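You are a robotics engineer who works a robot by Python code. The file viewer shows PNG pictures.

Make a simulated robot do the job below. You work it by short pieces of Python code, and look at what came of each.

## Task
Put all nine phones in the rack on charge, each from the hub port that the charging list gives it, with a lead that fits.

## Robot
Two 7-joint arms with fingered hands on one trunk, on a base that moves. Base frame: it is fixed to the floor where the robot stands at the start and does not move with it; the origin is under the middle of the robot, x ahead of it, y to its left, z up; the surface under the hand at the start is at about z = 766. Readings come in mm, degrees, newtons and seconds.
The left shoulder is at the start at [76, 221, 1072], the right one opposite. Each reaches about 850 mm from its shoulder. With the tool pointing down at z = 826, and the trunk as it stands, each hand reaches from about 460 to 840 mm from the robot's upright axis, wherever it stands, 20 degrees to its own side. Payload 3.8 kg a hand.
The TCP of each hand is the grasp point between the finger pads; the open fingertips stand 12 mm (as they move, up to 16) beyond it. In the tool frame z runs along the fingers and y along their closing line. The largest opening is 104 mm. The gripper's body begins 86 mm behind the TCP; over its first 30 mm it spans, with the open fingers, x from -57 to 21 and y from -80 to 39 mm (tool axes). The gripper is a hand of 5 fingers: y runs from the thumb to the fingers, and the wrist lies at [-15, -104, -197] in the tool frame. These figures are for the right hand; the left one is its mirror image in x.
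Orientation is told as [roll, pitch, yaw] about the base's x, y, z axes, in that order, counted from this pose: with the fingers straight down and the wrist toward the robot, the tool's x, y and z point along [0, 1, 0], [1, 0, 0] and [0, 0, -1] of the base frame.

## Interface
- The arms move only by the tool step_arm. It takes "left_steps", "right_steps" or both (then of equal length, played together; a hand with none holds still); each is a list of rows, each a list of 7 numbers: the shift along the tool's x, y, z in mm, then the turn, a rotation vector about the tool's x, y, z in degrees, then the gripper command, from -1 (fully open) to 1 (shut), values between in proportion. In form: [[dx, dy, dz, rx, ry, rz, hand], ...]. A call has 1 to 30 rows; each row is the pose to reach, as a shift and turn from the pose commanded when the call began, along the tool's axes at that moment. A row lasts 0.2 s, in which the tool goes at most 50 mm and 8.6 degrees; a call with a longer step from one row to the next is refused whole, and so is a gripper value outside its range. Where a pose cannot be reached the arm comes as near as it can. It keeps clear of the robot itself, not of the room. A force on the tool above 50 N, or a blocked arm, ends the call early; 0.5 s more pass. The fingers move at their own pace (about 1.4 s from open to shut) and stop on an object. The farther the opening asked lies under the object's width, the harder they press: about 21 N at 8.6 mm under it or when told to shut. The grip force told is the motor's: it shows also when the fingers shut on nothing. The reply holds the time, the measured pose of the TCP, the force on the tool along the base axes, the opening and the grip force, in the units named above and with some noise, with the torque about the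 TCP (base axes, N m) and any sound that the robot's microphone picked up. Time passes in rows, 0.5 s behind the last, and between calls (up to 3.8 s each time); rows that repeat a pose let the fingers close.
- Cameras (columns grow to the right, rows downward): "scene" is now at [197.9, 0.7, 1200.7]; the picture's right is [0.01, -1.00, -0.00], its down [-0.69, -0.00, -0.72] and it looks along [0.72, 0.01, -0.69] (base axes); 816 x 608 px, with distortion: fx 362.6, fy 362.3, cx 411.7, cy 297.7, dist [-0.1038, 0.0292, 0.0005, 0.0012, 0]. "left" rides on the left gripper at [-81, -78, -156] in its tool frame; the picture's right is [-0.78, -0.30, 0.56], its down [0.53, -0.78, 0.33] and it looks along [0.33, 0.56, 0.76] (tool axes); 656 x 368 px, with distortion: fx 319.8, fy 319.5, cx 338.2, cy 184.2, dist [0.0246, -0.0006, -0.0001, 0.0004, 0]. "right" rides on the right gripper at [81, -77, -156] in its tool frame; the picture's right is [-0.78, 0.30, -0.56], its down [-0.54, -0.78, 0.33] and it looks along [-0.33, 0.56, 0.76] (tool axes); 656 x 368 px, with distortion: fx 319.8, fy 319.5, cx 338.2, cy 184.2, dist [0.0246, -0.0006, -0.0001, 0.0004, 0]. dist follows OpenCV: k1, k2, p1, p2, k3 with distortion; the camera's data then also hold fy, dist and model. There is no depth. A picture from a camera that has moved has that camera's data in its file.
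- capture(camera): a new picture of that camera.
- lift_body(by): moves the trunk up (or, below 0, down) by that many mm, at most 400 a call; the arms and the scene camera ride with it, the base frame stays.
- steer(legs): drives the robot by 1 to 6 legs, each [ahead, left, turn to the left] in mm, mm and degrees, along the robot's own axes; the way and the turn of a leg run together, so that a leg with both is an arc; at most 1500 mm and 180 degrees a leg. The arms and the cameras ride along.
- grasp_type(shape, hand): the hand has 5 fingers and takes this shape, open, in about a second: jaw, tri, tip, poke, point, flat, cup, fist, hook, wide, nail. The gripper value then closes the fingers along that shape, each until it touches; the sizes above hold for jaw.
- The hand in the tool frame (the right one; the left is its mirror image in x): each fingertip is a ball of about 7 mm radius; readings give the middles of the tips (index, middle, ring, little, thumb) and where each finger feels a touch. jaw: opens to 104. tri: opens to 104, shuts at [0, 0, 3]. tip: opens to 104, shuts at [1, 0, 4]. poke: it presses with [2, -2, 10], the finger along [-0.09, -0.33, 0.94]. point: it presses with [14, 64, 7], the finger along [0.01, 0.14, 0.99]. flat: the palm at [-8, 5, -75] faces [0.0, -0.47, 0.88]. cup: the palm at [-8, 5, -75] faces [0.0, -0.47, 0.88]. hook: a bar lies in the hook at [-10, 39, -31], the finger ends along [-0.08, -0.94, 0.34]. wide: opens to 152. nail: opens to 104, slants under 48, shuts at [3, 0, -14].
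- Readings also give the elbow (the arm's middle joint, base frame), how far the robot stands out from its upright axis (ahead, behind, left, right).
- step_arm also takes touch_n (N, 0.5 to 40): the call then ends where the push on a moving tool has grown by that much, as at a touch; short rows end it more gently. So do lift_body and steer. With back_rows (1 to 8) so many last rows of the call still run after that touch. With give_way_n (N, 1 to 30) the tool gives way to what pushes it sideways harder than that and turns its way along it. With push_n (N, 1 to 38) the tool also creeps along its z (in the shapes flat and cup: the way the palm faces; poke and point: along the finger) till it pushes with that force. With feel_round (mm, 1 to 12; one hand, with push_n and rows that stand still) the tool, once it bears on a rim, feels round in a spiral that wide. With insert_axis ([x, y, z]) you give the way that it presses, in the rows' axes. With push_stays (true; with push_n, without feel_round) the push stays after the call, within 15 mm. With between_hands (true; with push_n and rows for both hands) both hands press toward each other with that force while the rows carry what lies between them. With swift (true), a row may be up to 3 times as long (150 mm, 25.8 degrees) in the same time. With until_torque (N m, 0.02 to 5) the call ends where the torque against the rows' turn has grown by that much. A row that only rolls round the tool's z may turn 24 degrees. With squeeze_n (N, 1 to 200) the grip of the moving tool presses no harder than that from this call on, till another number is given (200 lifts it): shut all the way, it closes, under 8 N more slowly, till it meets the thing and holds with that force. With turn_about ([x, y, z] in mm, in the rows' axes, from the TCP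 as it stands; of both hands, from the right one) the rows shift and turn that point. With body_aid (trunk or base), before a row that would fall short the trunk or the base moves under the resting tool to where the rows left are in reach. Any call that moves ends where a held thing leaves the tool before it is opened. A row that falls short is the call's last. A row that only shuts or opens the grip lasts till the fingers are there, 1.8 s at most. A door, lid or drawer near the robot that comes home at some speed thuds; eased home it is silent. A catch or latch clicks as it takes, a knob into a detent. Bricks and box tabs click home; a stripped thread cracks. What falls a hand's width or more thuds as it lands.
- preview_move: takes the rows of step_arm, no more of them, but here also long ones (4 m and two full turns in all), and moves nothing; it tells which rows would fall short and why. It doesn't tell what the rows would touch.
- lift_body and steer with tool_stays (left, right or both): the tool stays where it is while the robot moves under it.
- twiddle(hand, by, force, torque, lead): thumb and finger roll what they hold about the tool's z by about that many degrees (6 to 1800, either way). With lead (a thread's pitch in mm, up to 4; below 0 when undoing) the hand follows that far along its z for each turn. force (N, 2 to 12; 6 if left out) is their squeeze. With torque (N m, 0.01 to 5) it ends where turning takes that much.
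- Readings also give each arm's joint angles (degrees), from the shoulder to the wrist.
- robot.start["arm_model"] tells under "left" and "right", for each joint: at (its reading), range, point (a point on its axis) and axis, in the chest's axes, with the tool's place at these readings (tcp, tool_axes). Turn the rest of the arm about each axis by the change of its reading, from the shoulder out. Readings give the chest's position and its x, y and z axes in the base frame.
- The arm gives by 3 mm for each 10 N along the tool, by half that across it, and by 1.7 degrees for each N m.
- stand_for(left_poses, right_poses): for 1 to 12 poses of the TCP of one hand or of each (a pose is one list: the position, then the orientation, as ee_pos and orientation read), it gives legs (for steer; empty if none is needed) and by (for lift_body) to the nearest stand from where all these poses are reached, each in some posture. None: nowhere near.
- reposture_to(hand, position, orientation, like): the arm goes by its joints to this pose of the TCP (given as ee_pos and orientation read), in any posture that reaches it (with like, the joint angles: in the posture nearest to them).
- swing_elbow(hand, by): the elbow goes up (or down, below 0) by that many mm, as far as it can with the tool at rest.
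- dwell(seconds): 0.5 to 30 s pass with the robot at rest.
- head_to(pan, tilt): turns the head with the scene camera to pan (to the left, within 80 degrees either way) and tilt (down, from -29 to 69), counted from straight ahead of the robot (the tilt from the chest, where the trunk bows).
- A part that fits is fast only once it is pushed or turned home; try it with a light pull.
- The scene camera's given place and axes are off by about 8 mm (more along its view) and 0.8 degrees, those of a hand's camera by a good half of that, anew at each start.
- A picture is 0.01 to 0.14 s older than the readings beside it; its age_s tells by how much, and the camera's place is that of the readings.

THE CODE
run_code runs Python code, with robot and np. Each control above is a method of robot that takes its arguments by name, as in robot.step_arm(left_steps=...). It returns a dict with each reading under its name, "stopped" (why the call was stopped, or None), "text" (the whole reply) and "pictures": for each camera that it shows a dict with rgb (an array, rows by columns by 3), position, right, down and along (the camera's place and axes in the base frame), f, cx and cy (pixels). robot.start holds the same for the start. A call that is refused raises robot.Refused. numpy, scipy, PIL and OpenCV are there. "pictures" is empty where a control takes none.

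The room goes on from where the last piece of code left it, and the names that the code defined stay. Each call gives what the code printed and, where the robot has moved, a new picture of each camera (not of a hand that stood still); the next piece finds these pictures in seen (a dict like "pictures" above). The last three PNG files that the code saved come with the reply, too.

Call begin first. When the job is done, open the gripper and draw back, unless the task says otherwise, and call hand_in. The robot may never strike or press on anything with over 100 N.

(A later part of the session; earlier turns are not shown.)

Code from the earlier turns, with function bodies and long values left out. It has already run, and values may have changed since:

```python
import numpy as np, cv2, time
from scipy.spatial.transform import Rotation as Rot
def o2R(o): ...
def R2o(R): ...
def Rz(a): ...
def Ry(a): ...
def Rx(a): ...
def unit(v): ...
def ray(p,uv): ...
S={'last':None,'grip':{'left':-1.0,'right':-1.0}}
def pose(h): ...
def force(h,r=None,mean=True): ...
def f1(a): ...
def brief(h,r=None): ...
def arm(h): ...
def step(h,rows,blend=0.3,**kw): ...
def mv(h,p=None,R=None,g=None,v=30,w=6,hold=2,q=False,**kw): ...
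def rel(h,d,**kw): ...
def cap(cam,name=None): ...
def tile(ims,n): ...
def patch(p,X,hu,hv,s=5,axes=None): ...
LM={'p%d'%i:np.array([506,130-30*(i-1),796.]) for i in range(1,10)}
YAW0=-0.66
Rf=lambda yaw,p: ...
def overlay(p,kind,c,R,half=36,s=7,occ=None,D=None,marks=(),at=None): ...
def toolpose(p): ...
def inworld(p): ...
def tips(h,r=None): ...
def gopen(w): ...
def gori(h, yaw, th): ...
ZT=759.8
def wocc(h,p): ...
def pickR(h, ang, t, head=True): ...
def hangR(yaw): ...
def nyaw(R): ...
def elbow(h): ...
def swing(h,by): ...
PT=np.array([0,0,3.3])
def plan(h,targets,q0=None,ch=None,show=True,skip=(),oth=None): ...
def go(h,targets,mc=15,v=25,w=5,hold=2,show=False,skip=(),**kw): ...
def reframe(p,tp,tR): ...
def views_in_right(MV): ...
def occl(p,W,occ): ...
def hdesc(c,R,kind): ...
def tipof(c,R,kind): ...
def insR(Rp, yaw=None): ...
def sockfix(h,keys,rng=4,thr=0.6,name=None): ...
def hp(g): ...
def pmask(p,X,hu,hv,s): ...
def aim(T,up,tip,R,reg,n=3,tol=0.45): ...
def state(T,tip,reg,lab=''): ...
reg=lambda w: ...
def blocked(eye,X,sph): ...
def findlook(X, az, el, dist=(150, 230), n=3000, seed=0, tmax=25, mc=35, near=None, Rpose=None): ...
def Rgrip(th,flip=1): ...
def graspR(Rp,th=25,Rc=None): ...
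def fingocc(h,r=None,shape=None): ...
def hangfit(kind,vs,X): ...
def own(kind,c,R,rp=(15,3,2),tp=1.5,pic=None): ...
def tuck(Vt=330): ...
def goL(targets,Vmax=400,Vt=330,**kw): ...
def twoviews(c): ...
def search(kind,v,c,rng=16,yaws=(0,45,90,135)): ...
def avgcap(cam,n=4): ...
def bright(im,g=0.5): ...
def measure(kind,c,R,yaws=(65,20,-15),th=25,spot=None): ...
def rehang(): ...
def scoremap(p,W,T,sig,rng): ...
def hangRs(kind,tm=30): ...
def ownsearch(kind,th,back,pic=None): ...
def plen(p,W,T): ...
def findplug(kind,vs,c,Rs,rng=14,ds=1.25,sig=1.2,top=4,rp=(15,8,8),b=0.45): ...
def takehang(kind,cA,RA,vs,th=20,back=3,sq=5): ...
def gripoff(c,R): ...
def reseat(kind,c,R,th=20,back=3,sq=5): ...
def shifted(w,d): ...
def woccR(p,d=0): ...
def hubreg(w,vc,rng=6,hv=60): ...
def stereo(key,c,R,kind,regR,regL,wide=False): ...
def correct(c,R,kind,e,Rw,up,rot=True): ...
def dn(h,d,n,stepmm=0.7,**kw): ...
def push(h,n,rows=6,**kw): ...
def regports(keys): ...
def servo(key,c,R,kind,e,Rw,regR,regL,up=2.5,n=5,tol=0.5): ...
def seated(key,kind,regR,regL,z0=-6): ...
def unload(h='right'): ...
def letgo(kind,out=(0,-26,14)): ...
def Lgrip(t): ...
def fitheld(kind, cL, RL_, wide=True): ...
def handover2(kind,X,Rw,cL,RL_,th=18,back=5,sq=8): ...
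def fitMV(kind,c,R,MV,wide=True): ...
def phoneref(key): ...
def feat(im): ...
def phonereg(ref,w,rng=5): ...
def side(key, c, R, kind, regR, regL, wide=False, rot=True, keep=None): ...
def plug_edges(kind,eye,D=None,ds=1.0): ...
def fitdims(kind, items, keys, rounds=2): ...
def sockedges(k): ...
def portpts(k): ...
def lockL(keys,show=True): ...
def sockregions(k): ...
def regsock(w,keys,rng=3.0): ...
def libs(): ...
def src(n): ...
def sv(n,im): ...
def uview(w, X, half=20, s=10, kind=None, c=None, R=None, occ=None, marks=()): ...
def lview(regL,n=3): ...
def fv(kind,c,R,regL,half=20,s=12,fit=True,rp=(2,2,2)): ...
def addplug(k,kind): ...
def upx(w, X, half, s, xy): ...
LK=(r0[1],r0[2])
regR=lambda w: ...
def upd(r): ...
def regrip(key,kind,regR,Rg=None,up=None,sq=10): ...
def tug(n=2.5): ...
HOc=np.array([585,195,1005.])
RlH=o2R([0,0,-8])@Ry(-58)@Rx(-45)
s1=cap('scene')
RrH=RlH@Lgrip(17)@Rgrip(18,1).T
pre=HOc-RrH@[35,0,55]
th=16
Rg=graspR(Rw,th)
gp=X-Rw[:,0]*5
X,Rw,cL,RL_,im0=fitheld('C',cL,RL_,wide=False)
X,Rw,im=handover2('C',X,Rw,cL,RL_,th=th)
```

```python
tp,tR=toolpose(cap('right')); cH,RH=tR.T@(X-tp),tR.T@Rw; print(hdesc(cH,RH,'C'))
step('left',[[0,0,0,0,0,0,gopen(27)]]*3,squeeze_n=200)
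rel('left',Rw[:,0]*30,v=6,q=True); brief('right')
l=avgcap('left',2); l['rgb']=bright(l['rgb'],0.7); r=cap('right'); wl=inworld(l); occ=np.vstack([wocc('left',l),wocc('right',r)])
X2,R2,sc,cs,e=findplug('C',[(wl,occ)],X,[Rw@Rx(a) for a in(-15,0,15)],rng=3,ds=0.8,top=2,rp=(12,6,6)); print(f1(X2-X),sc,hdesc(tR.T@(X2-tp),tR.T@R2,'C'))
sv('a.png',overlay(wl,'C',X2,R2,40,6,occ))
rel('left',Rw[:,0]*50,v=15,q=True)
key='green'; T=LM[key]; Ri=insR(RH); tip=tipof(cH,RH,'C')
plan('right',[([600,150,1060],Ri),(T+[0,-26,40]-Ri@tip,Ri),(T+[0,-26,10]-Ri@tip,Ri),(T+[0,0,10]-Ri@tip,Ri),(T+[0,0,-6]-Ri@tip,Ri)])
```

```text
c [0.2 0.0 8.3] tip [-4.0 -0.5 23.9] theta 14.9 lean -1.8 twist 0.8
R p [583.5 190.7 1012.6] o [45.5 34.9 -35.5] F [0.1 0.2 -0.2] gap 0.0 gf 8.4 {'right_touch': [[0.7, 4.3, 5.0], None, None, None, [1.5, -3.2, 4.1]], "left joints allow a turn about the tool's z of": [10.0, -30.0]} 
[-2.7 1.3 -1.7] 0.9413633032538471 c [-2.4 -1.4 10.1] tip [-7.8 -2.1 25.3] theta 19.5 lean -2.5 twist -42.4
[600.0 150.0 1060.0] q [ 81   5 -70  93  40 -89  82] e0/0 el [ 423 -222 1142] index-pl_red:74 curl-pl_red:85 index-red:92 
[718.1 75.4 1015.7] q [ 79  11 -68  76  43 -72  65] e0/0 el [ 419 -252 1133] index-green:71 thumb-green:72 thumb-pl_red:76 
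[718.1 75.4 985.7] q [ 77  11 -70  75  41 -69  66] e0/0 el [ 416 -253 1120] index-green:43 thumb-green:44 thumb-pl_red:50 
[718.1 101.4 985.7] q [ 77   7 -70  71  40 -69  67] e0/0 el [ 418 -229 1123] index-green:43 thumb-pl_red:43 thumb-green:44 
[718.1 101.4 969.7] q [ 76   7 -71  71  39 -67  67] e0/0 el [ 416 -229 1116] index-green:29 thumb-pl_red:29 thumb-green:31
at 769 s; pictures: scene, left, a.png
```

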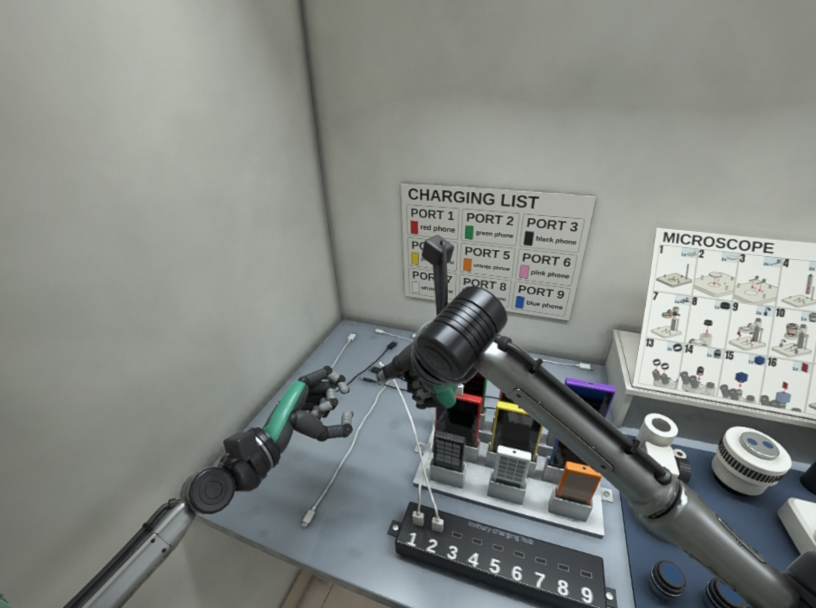

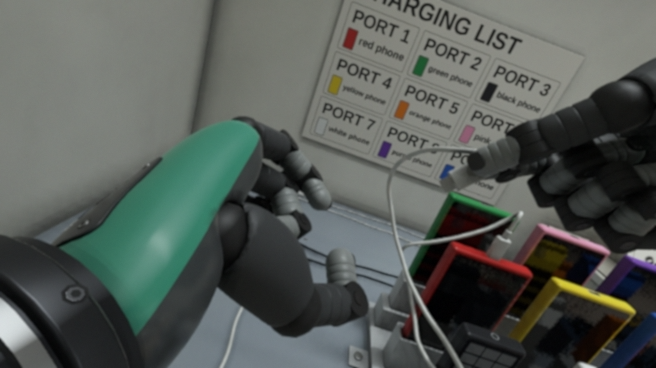

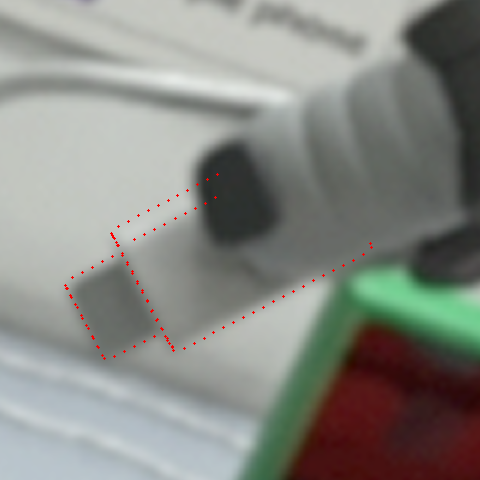

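```python
cH,RH=np.array([-2,0,9.5]),Rgrip(17); Ri=insR(RH); tip=tipof(cH,RH,'C')
go('right',[([600,150,1060],Ri),(T+[0,-26,40]-Ri@tip,Ri),(T+[0,-26,11]-Ri@tip,Ri)],v=15,hold=3)
ref=phoneref(key); regR=lambda w:phonereg(ref,w)
go('right',(T+ref['d']+[0,0,9]-Ri@tip,Ri),v=8,hold=3)
resA=findlook(T+[0,0,10],(95,120),(10,28),dist=(130,200),n=6000,tmax=25,mc=30)
for r in resA[:5]: print(round(r[0]),f1(r[1]),f1(R2o(r[2])),np.round(r[3]),r[4:])
resB=findlook(T+[0,0,10],(150,170),(12,28),dist=(130,200),n=6000,tmax=25,mc=30)
for r in resB[:5]: print(round(r[0]),f1(r[1]),f1(R2o(r[2])),np.round(r[3]),r[4:])
```

```text
socket shift [-1.2 -2.6 0.0] sc 0.45
105 [825.6 146.2 929.6] [-61.7 -35.3 8.7] [ 46.  10.  -4.  41. 112. -42. -57.] (array([593., 284.]), 137, 116, 17, (94, 'thumb', 'o.index'))
106 [762.0 177.1 860.8] [-38.2 -6.3 0.3] [ 40.  25. -21.  66.  66. -47.   6.] (array([598., 119.]), 135, 118, 28, (84, 'cam', 'o.thumb'))
107 [786.5 158.5 875.6] [-42.4 -20.7 -5.5] [ 44.  25. -27.  55.  97. -38. -27.] (array([562., 129.]), 137, 120, 19, (93, 'cam', 'o.thumb'))
107 [800.2 159.3 900.2] [-54.2 -23.6 4.3] [ 42.  22. -20.  54. 105. -35. -31.] (array([580., 224.]), 148, 116, 20, (105, 'cam', 'o.thumb'))
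108 [816.3 130.5 940.9] [-56.4 -38.6 0.1] [ 47.  12.  -8.  43. 112. -45. -58.] (array([532., 275.]), 137, 119, 21, (77, 'thumb', 'o.index'))
91 [782.3 191.2 934.0] [-56.9 -33.3 38.2] [ 19.   1.   2.  86.  27. -14.  18.] (array([561., 293.]), 137, 151, 24, (64, 'cam', 'o.thumb'))
93 [779.6 189.3 922.1] [-43.1 -33.8 26.5] [ 21.   5.  -1.  87.  23. -22.  18.] (array([557., 229.]), 132, 152, 25, (56, 'cam', 'o.thumb'))
97 [756.1 198.0 896.3] [-54.9 -26.6 41.5] [ 14.  -6.   8.  90.  17. -18.  23.] (array([591., 207.]), 142, 154, 16, (74, 'cam', 'o.thumb'))
97 [778.7 192.6 941.4] [-46.7 -39.2 33.0] [ 19.  -0.   3.  89.  18. -17.  16.] (array([551., 266.]), 135, 158, 25, (54, 'cam', 'o.thumb'))
98 [767.6 182.2 910.9] [-40.5 -35.4 17.9] [ 20.  16.  -8.  86.  38. -19.  12.] (array([523., 166.]), 144, 152, 17, (76, 'cam', 'o.thumb'))
at 777 s; pictures: scene, right
```

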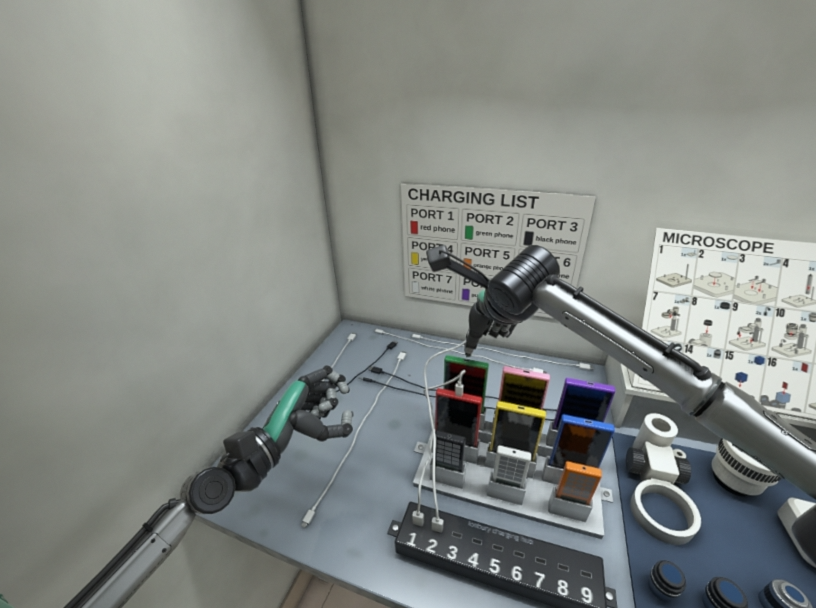

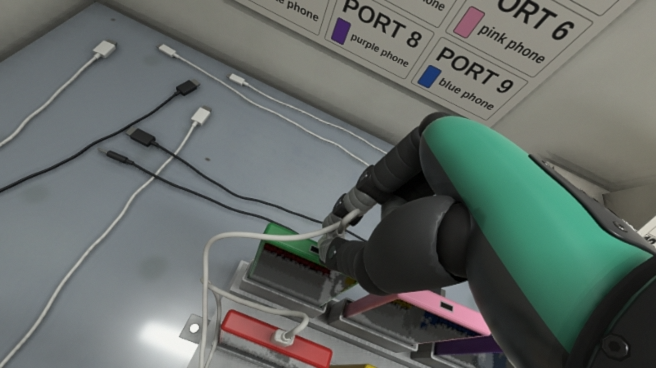

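```python
open('lib37.py','w').write('''
def lookfrom(P,key,out=45,v=15):
    p0,R0=pose('left'); way=[]
    if p0[1]<P[0][1]+out-10: way.append((p0+[0,min(out,P[0][1]+out-p0[1]),0],R0))
    way+=[(P[0]+[0,out,0],P[1]),P]
    goL(way,v=v,w=4,hold=4)
    f,im=lockL([key]); return f,lview(f,4)
def fit2(key,kind,c,R,views,regR,wide=True):
    T=LM[key]; r=avgcap('right',2); tp,tR=toolpose(r); wr=inworld(r)
    try: d,sc=regR(wr)
    except RuntimeError as ex: print(ex); d,sc=S.get('dR',np.zeros(3)),0
    S['dR']=d; occ=woccR(r,d); c0=tp-d+tR@c; Rw=tR@R
    Rs=[Rw@Rx(a)@Rz(b)@Ry(g) for a in([-24,-12,0,12,24] if wide and kind!='B' else [0]) for b in([-7,0,7] if wide else [0]) for g in ([-7,0,7] if wide else [0])]
    X,Rw,sc2,cs,e=findplug(kind,[(w,occ) for w in views],c0,Rs,rng=5 if wide else 3,ds=0.7,top=4 if wide else 1,rp=(12,8,8))
    cc,RR=tR.T@(X-(tp-d)),tR.T@Rw; err=tipof(X,Rw,kind)-T
    print('tip-socket',f1(err),'tilt',f1(np.degrees(Rw[:2,0])),'yaw %.1f'%(nyaw(Rw)-YAW0),'| sc %.2f'%sc2,f1(e),'reg R',f1(d[:2]),'%.2f'%sc,'|',hdesc(cc,RR,kind))
    return cc,RR,err,Rw,tile([uview(w,T+[0,0,14],22,10,kind,c_,Rw,occ,portpts(key)) for w,c_ in zip(views,cs)],len(views))
''')
exec(open('lib37.py').read())
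PB=(resB[3][1],resB[3][2]); PA=(resA[3][1],resA[3][2])
goL(([680,290,960],PB[1]),v=20,w=5,hold=0)
fB,wB=lookfrom(PB,key); s1=cap('scene')
fA,wA=lookfrom(PA,key)
c_,R_,e,Rw,im=fit2(key,'C',cH,RH,[wA,wB],regR)
sv('a.png',im); sv('b.png',s1['rgb'])
```

```text
left lock [1.0 0.3 1.4] 0.33
left lock [0.7 0.5 -0.4] 0.44
phone registration failed 0.57
tip-socket [-0.7 -1.1 10.0] tilt [-7.9 -6.6] yaw 12.3 | sc 0.81 [0.8 0.8] reg R [-1.5 0.8] 0.00 | c [1.0 1.0 9.3] tip [-5.4 -1.2 23.9] theta 23.7 lean -8.0 twist -13.1
at 787 s; pictures: scene, left, a.png, b.png
```

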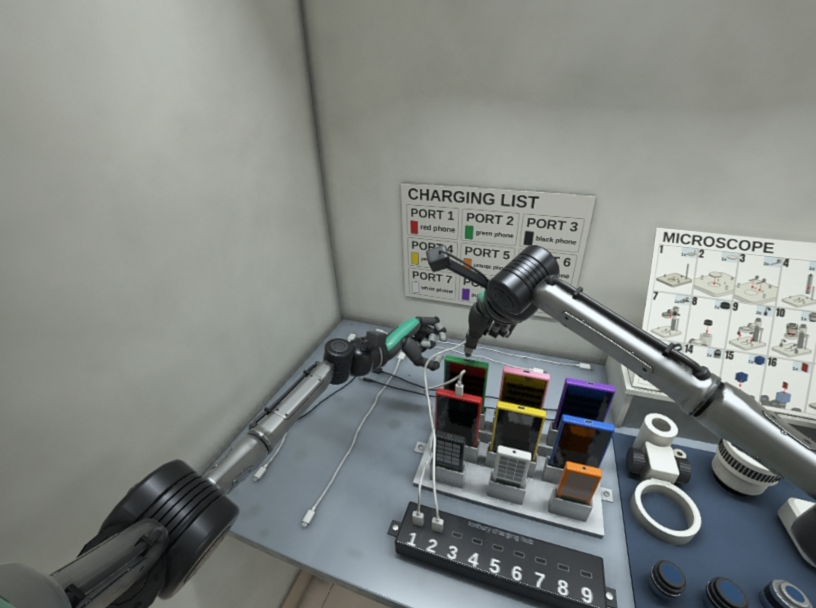

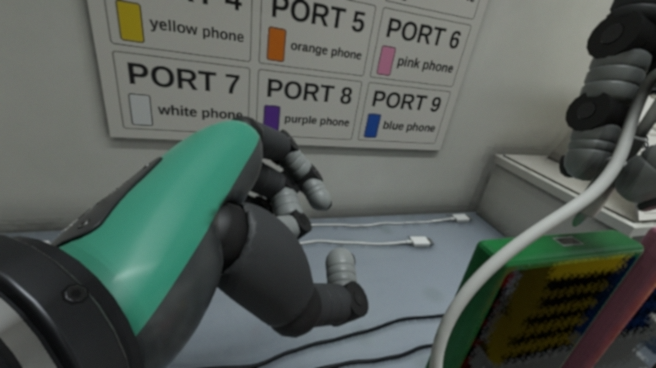

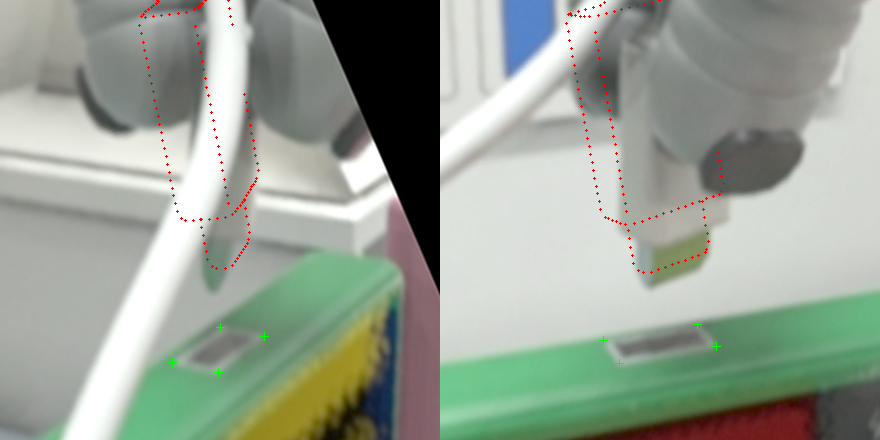

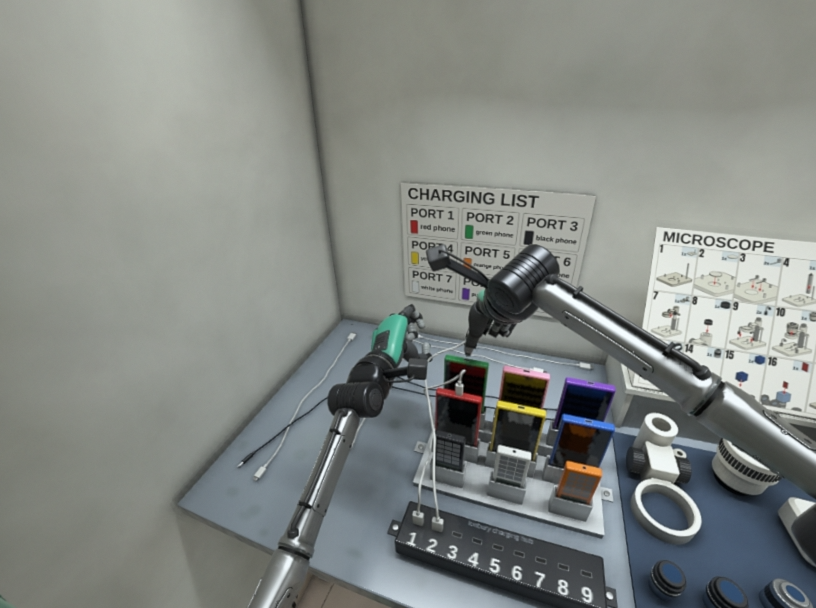

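```python
def cmask(w,X,half,s,pts,wd):
    # occluder balls along a line drawn in an upright cut-out (wd: width in mm there)
    pts=np.array(pts,float); P=np.vstack([np.linspace(a,b,12) for a,b in zip(pts[:-1],pts[1:])]); D=np.linalg.norm(np.array(X)-w['position'])
    return np.array([np.r_[w['position']+ray(w,upx(w,X,half,s,p))*D*0.6,wd/2*0.6] for p in P])
src('occl')
mA=cmask(wA,T+[0,0,14],22,10,[(228,5),(226,110),(205,185),(165,275),(130,350)],6.0)
mB=cmask(wB,T+[0,0,14],22,10,[(5,160),(80,90),(150,25),(200,5)],5.5)
r=avgcap('right',2); tp,tR=toolpose(r); d=ref['d']; occ=woccR(r,d); c0=tp-d+tR@cH; Rw=tR@RH
Rs=[Rw@Rx(a)@Rz(b)@Ry(g) for a in[-40,-30,-20,20,30] for b in[-7,0,7] for g in [-7,0,7]]
X,Rw,sc2,cs,e=findplug('C',[(wA,np.vstack([occ,mA])),(wB,np.vstack([occ,mB]))],c0,Rs,rng=4,ds=0.7,top=4,rp=(12,8,8))
print('tip-socket',f1(tipof(X,Rw,'C')-T),'tilt',f1(np.degrees(Rw[:2,0])),'yaw %.1f'%(nyaw(Rw)-YAW0),sc2,e,f1(X-c0),hdesc(tR.T@(X-tp+d),tR.T@Rw,'C'))
sv('a.png',tile([uview(w,T+[0,0,14],22,10,'C',c,Rw,np.vstack([occ,m]),portpts(key)) for w,c,m in zip((wA,wB),cs,(mA,mB))],2))
sv('b.png',tile([cv2.resize(ref['img'],None,fx=3,fy=3),patch(inworld(r),T+[0,20,0],20,35,6)],2))
```

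```text
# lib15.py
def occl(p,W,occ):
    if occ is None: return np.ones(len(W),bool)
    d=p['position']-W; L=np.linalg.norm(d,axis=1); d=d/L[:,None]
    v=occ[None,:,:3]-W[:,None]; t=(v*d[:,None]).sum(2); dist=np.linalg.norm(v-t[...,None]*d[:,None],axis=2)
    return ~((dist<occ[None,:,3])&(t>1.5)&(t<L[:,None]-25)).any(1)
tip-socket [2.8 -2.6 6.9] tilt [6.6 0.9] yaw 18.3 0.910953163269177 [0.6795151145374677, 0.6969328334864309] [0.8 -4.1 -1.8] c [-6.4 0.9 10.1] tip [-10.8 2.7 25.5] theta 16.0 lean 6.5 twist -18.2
at 787 s; pictures: a.png, b.png
```

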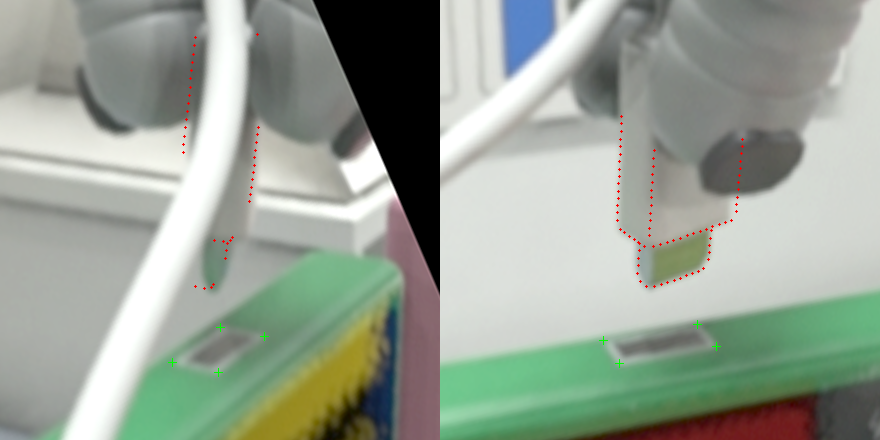

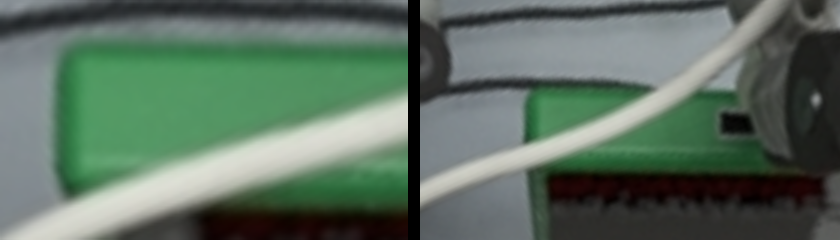

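```python
open('lib38.py','w').write('''
def avgpose(n=4):
    L=[cap('right') for i in range(n)]; P=[toolpose(p) for p in L]
    return np.mean([p[0] for p in P],0),Rot.from_matrix([p[1] for p in P]).mean().as_matrix(),L[-1]
def fit2(key,kind,c,R,views,wide=True,masks=None,tw=(-24,-12,0,12,24),rp=(12,8,8)):
    T=LM[key]; tp,tR,r=avgpose(); occ=wocc('right',r); c0=tp+tR@c; Rw=tR@R
    oc=[occ if not masks or masks[i] is None else np.vstack([occ,masks[i]]) for i in range(len(views))]
    Rs=[Rw@Rx(a)@Rz(b)@Ry(g) for a in(tw if wide and kind!='B' else [0]) for b in([-7,0,7] if wide else [0]) for g in ([-7,0,7] if wide else [0])]
    X,Rw,sc2,cs,e=findplug(kind,list(zip(views,oc)),c0,Rs,rng=4.2 if wide else 2.8,ds=0.7,top=4 if wide else 1,rp=rp)
    if len(views)==1: u=unit(X-views[0]['position']); X=X+u*((c0-X)@u)
    cc,RR=tR.T@(X-tp),tR.T@Rw; err=tipof(X,Rw,kind)-T
    print('tip-socket',f1(err),'tilt',f1(np.degrees(Rw[:2,0])),'yaw %.1f'%(nyaw(Rw)-YAW0),'| sc %.2f'%sc2,f1(e),'seen-reck',f1(X-c0),'|',hdesc(cc,RR,kind).replace('tip '+f1(tipof(cc,RR,kind)),''),'F',f1(force('right')))
    return cc,RR,err,Rw,tile([uview(w,T+[0,0,14],22,10,kind,c_,Rw,o,portpts(key)) for w,c_,o in zip(views,cs,oc)],len(views))
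def cmask(w,X,half,s,pts,wd):
    pts=np.array(pts,float); P=np.vstack([np.linspace(a,b,12) for a,b in zip(pts[:-1],pts[1:])]); D=np.linalg.norm(np.array(X)-w['position'])
    return np.array([np.r_[w['position']+ray(w,upx(w,X,half,s,p))*D*0.6,wd/2*0.6] for p in P])
''')
exec(open('lib38.py').read())
Rw=hangR(YAW0+23); X=T+np.array([1.0,-3,7+16.15]); tp,tR,r=avgpose()
cH,RH=tR.T@(X-tp),tR.T@Rw
if RH[1,2]*Rgrip(17)[1,2]<0: RH=RH@Rx(180)
print(hdesc(cH,RH,'C'))
correct(cH,RH,'C',np.array([1.0,-3,7]),Rw,6); brief('right')
wA=lview(fA,4)
sv('a.png',uview(wA,T+[0,0,14],22,10,marks=portpts(key)))
```

```text
c [-4.1 2.1 10.6] tip [-8.8 2.1 26.0] theta 16.9 lean -0.1 twist -23.0
R p [717.5 104.5 985.2] o [17.1 0.0 -23.6] F [0.2 0.0 -0.2] gap 0.0 gf 8.7 {'right_touch': [[1.9, 4.1, 5.4], None, None, None, [1.0, -2.6, 3.8]], "right joints allow a turn about the tool's z of": [40.0, -120.0]}
at 791 s; pictures: scene, right, a.png
```

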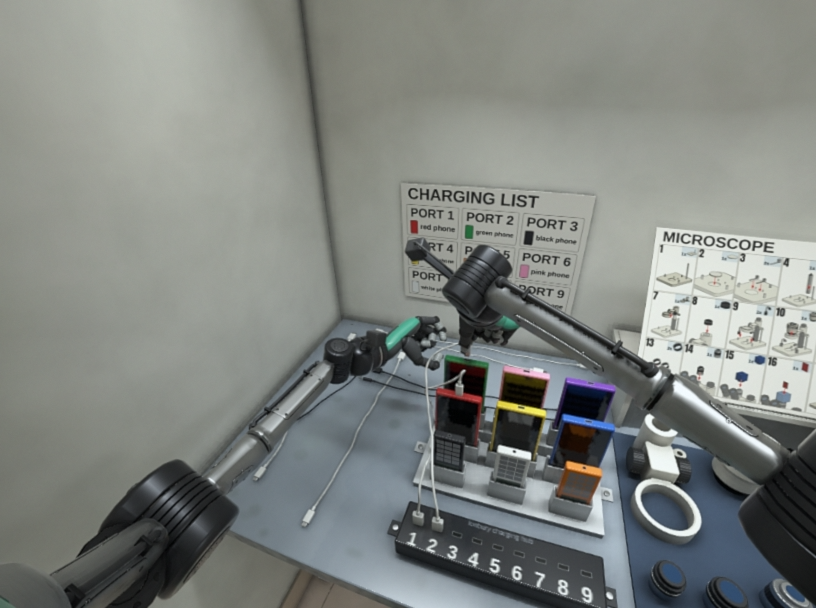

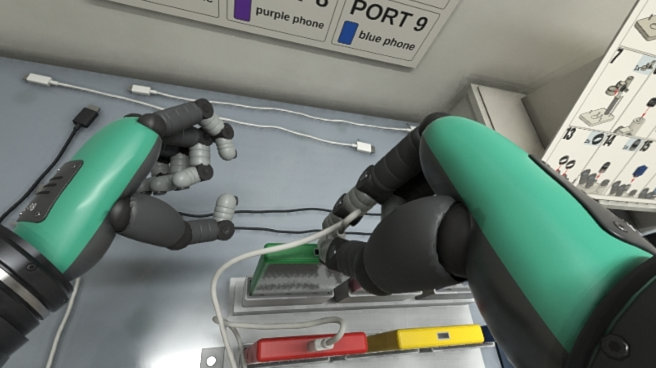

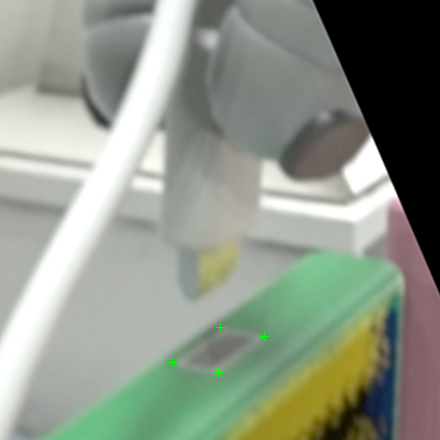

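```python
mA=cmask(wA,T+[0,0,14],22,10,[(180,5),(150,100),(90,210),(30,320)],6.0)
fB,wB=lookfrom(PB,key)
c_,R_,e,Rw,im=fit2(key,'C',cH,RH,[wA,wB],masks=[mA,None],tw=(-10,0,10))
sv('a.png',im)
```

```text
left lock [0.4 0.2 0.5] 0.34
tip-socket [1.5 0.2 6.8] tilt [5.1 -0.8] yaw 1.4 | sc 0.96 [0.0 0.0] seen-reck [-1.3 0.8 -0.1] | c [-3.9 0.6 10.7]  theta 15.8 lean 5.0 twist -24.2 F [0.1 0.2 -0.2]
at 795 s; pictures: scene, left, a.png
```

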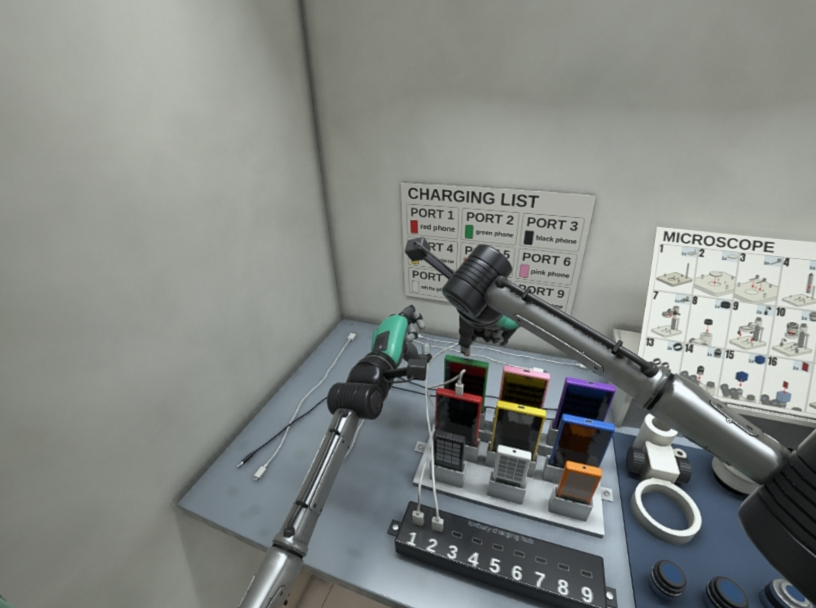

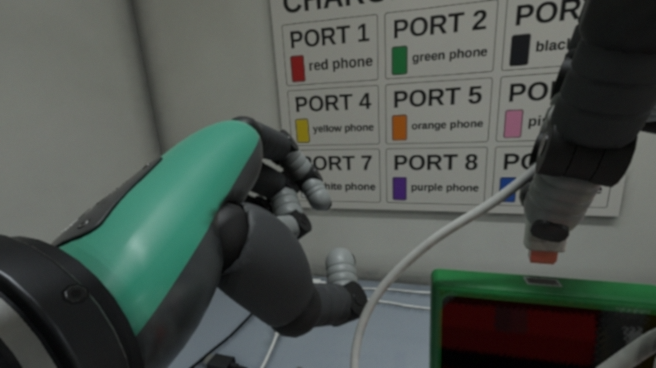

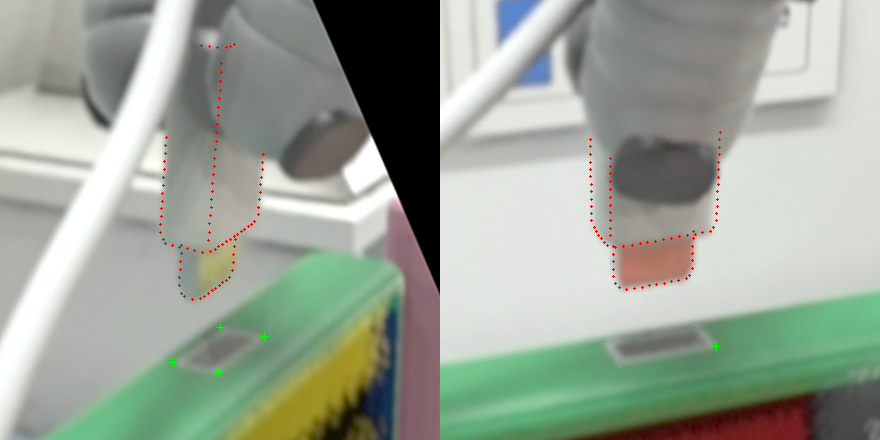

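```python
cH,RH=c_,R_
correct(cH,RH,'C',e,Rw,3)
wB=lview(fB,4); fA,wA=lookfrom(PA,key)
c_,R_,e,Rw,im=fit2(key,'C',cH,RH,[wA,wB],wide=False,masks=[mA,None])
sv('a.png',im)
```

```text
left lock [0.5 0.3 -0.1] 0.37
tip-socket [-0.3 -0.3 2.5] tilt [-0.3 -2.0] yaw -8.0 | sc 0.86 [0.7 0.7] seen-reck [0.8 -1.5 0.0] | c [-4.9 1.9 10.3]  theta 17.5 lean 5.6 twist -16.0 F [-0.4 0.0 -0.3]
at 803 s; pictures: scene, right, left, a.png
```

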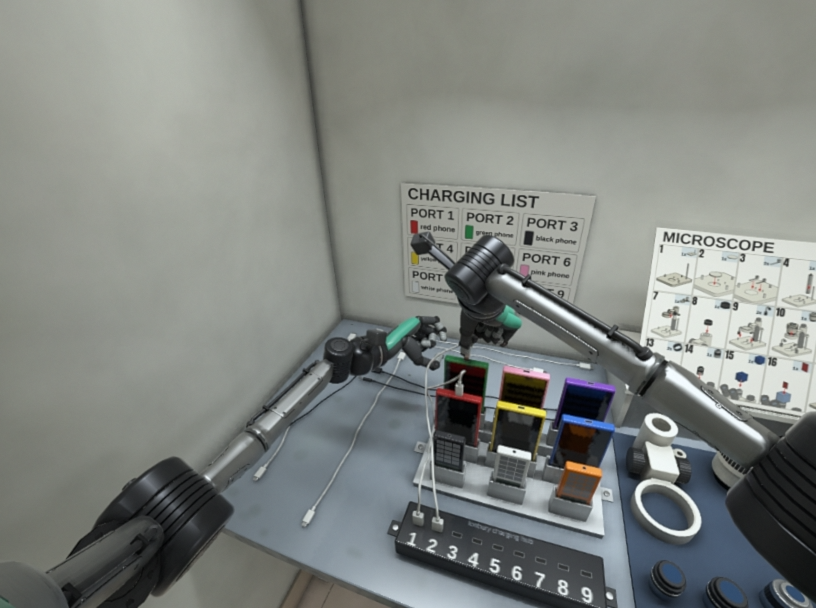

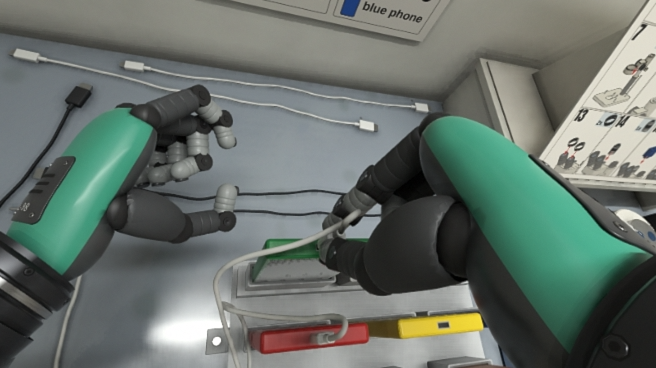

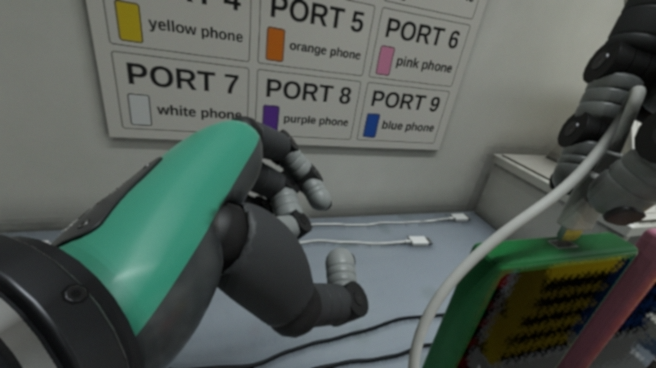

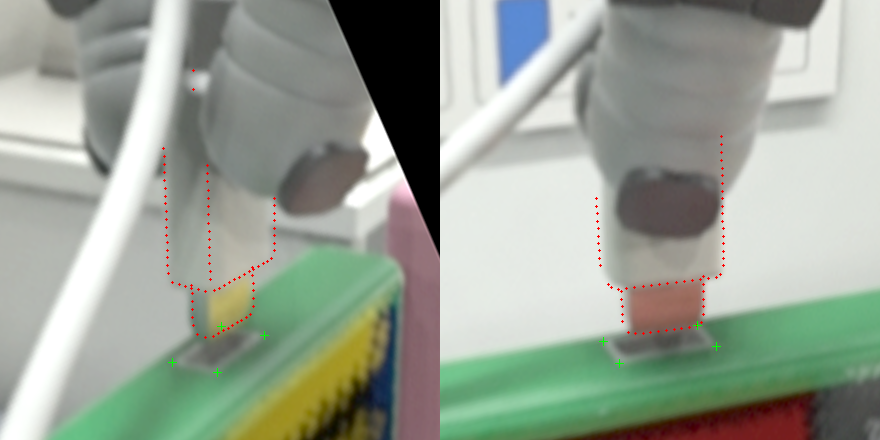

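```python
cH,RH=c_,R_
correct(cH,RH,'C',e,Rw,2.5)
for it in range(3):
    wA=lview(fA,4); c_,R_,e,Rw,im=fit2(key,'C',cH,RH,[wA],wide=False,masks=[mA],rp=(8,2,2))
    if np.linalg.norm(e[:2])<0.55: break
    cH,RH=c_,R_; correct(cH,RH,'C',e,Rw,2.0,rot=False)
sv('a.png',im)
```

```text
tip-socket [-0.2 -0.6 2.2] tilt [0.4 -0.5] yaw 2.2 | sc 0.86 [0.0] seen-reck [-0.1 0.2 -0.6] | c [-5.0 1.8 10.9]  theta 18.3 lean 6.0 twist -18.4 F [0.1 0.5 -0.1]
tip-socket [-0.5 0.3 1.3] tilt [-0.8 -0.4] yaw 0.1 | sc 0.88 [0.0] seen-reck [0.7 0.6 -0.8] | c [-4.5 2.3 11.9]  theta 18.5 lean 4.8 twist -16.3 F [-0.1 -0.2 -0.0]
tip-socket [0.7 -0.5 1.9] tilt [-1.6 1.3] yaw 4.3 | sc 0.87 [0.0] seen-reck [-0.1 -0.3 0.8] | c [-4.5 2.3 11.0]  theta 17.1 lean 3.6 twist -20.6 F [0.0 -0.0 -0.6]
at 808 s; pictures: scene, right, a.png
```

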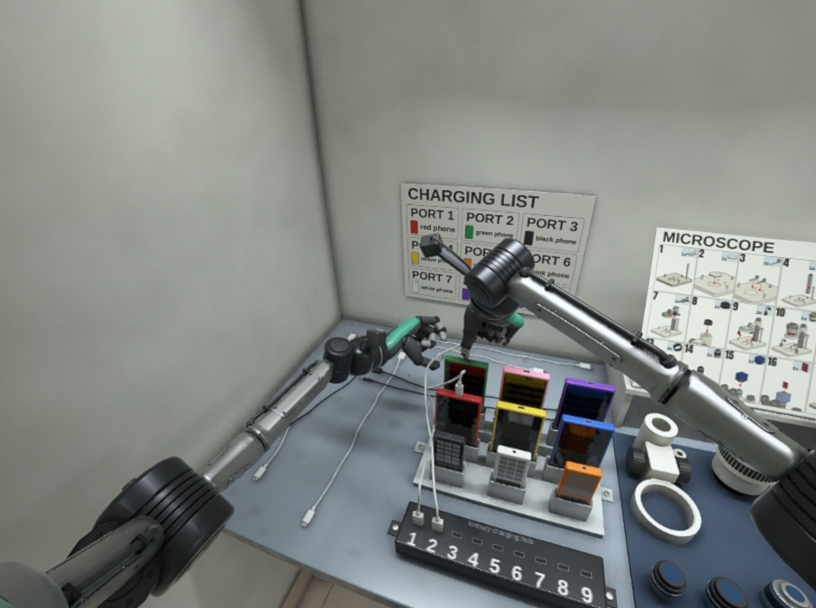

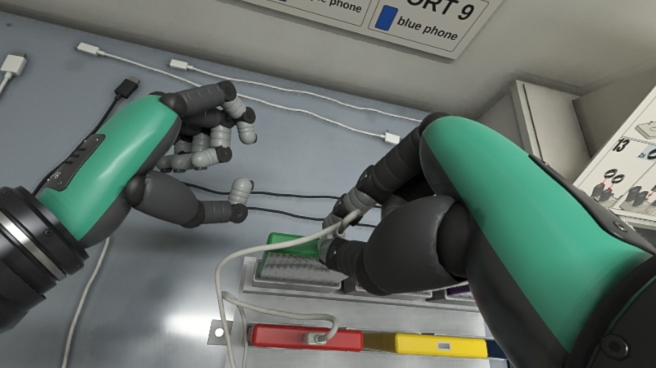

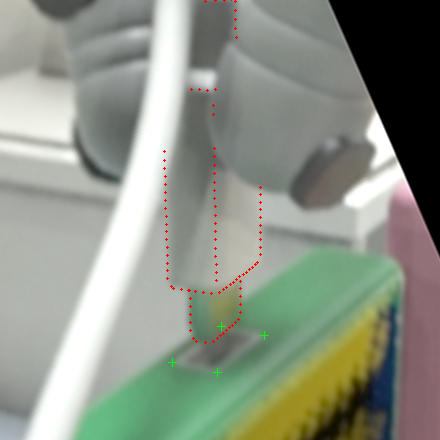

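```python
def dnx(e,d=9,n=2.5):
    p,R=pose('right'); rows=[list(R.T@np.array([-e[0],-e[1],-0.5*(i+1)]))+[0,0,0,1] for i in range(int(d/0.5))]
    return step('right',rows,touch_n=n)
cH,RH=c_,R_
dnx(e*0.6); r=push('right',5,5); brief('right')
wA=lview(fA,4); c_,R_,e,Rw,im=fit2(key,'C',cH,RH,[wA],wide=False,masks=[mA],rp=(6,2,2))
sv('a.png',tile([im,uview(wA,T+[0,0,4],10,22)],2))
```

```text
R p [717.7 105.4 977.8] o [18.1 5.4 -17.0] F [0.4 -0.4 3.3] gap 0.0 gf 7.8 {'right_touch': [[1.1, 4.3, 4.4], None, None, None, [0.4, -2.9, 3.8]], "right joints allow a turn about the tool's z of": [40.0, -100.0]} 
tip-socket [0.8 0.2 -1.3] tilt [-1.5 1.7] yaw 3.6 | sc 0.96 [0.0] seen-reck [-0.3 -0.3 0.3] | c [-4.8 2.0 10.6]  theta 16.9 lean 3.5 twist -19.9 F [0.4 -0.4 3.3]
at 812 s; pictures: scene, right, a.png
```

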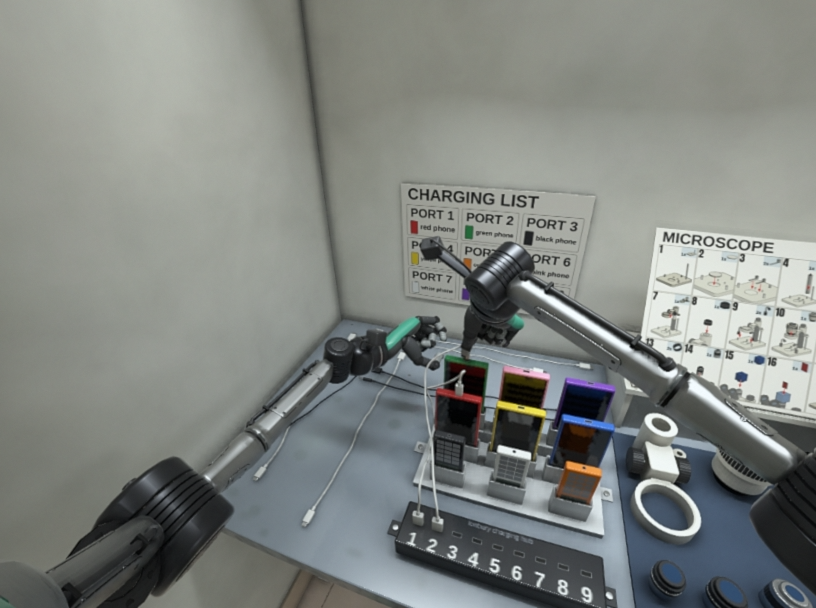

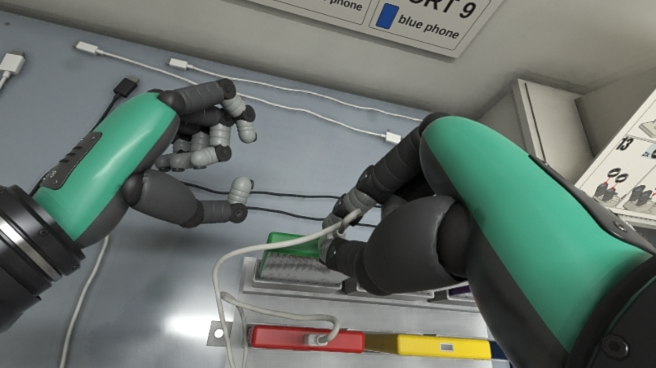

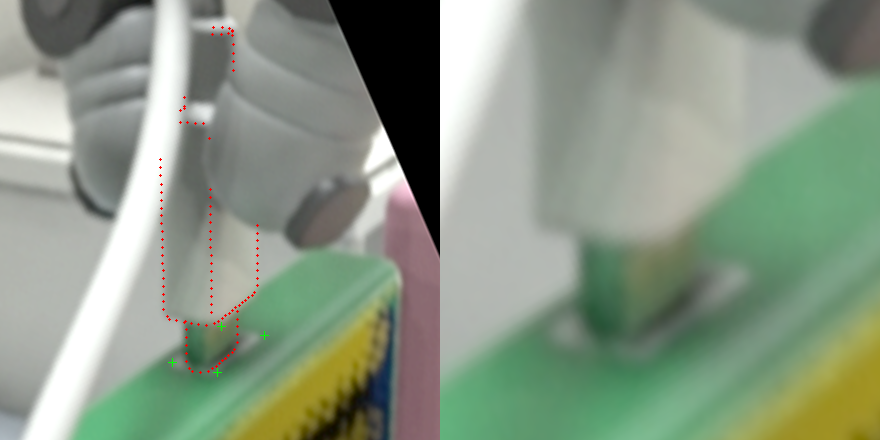

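```python
def look1(kind,f,masks=None):
    global cH,RH
    w=lview(f,3); c_,R_,e,Rw,im=fit2(key,kind,cH,RH,[w],wide=False,masks=masks,rp=(6,2,2)); cH,RH=c_,R_; print('   tips',f1(tips('right')[0]),f1(tips('right')[1])); return e,Rw,im
cH,RH=c_,R_
r=push('right',11,8,squeeze_n=14); e,Rw,i1=look1('C',fA,[mA]); ims=[i1]
if e[2]<-2.0:
    r=push('right',17,10,squeeze_n=200); e,Rw,i2=look1('C',fA,[mA]); ims.append(i2)
sv('a.png',tile(ims,2))
```

```text
tip-socket [0.6 -0.6 -3.9] tilt [-2.4 0.8] yaw 4.6 | sc 0.87 [0.0] seen-reck [0.3 0.2 -0.1] | c [-4.5 2.3 10.7]  theta 17.6 lean 2.6 twist -20.9 F [0.5 -0.1 8.6]
   tips [1.4 7.4 5.1] [-1.7 -7.8 3.3]
   HEARD 815.6 snap
tip-socket [0.6 0.4 -7.8] tilt [-2.9 -0.8] yaw 3.9 | sc 0.88 [0.0] seen-reck [1.4 0.4 0.8] | c [-3.5 3.4 10.1]  theta 19.5 lean 2.5 twist -19.9 F [0.9 0.3 14.0]
   tips [1.8 6.9 5.3] [-1.5 -7.0 2.9]
at 816 s; pictures: scene, right, a.png
```

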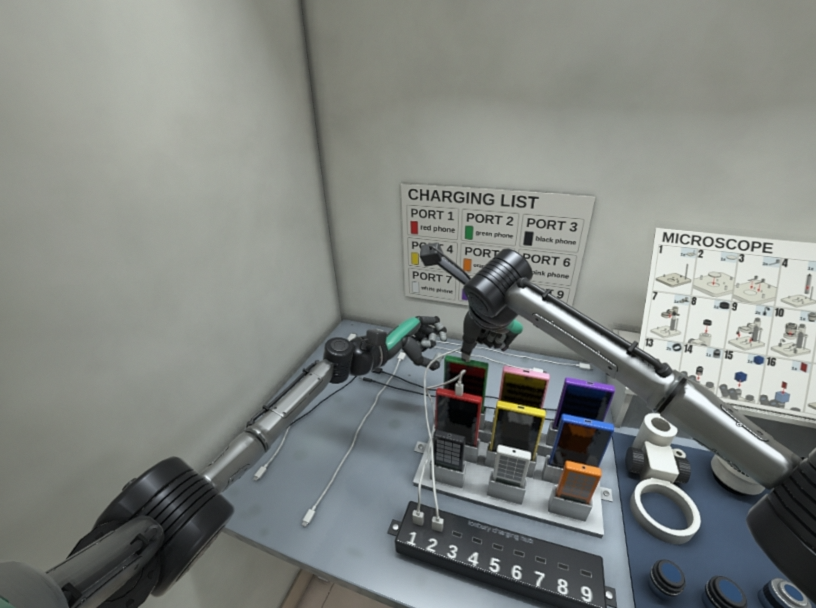

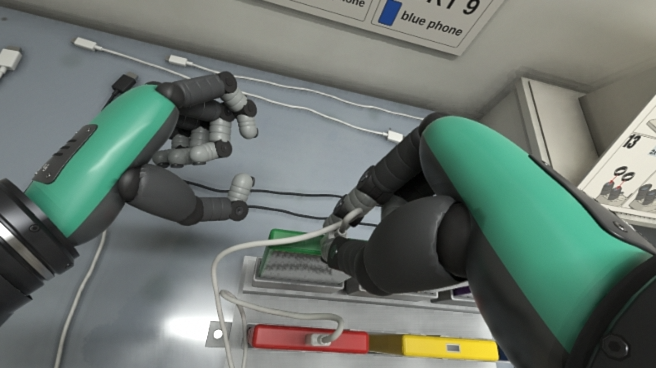

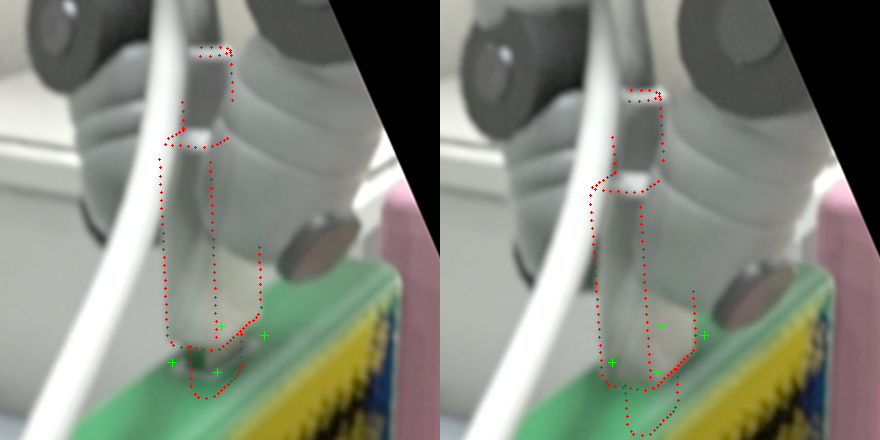

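```python
letgo('C'); addplug('green','C')
rel('right',[-5,-30,35],v=10,q=True)
w=lview(fA); r_=inworld(avgcap('right',2))
sv('a.png',tile([uview(w,T+[0,0,12],30,8,marks=portpts(key)),uview(r_,T+[0,0,12],30,8)],2))
go('right',[([620,0,1070],gori('right',10,-20)),([540,-60,1060],gori('right',20,-20))],v=25)
kind='B'; c=np.array([806,345,ZT+4]); ang=90; R=pickR('left',ang,15,True)
p,R0=pose('left')
plan('left',[(p+[0,80,0],R0),([790,330,900],R),(c+[0,0,45],R),(c+[0,0,-5],R)])
```

```text
let go, F before [-0.1 -0.1 1.3] after [0.1 -0.3 0.2]
[799.9 239.0 900.2] q [ 46  26 -18  44 113 -44 -40] e0/0 el [ 333  341 1019] thumb-green:55 thumb-rack:78 wrist-wallL:80 
[790.0 330.0 900.0] q [ 66  39 -50  50  73 -52   4] e0/0 el [ 357  387 1100] elbow-wallL:60 wrist-wallL:70 fore-wallL:80 
[806.0 345.0 808.8] q [ 73  19 -45   4  84 -43 -30] e9/9 el [ 407  295 1114] wrist-wallL:67 elbow-wallL:76 fore-wallL:80 
[806.0 345.0 758.8] q [ 67  18 -49   4  92 -39 -34] e41/41 el [ 399  287 1086] palm-table:41 wrist-wallL:67 wrist-table:74
at 827 s; pictures: scene, right, a.png
```

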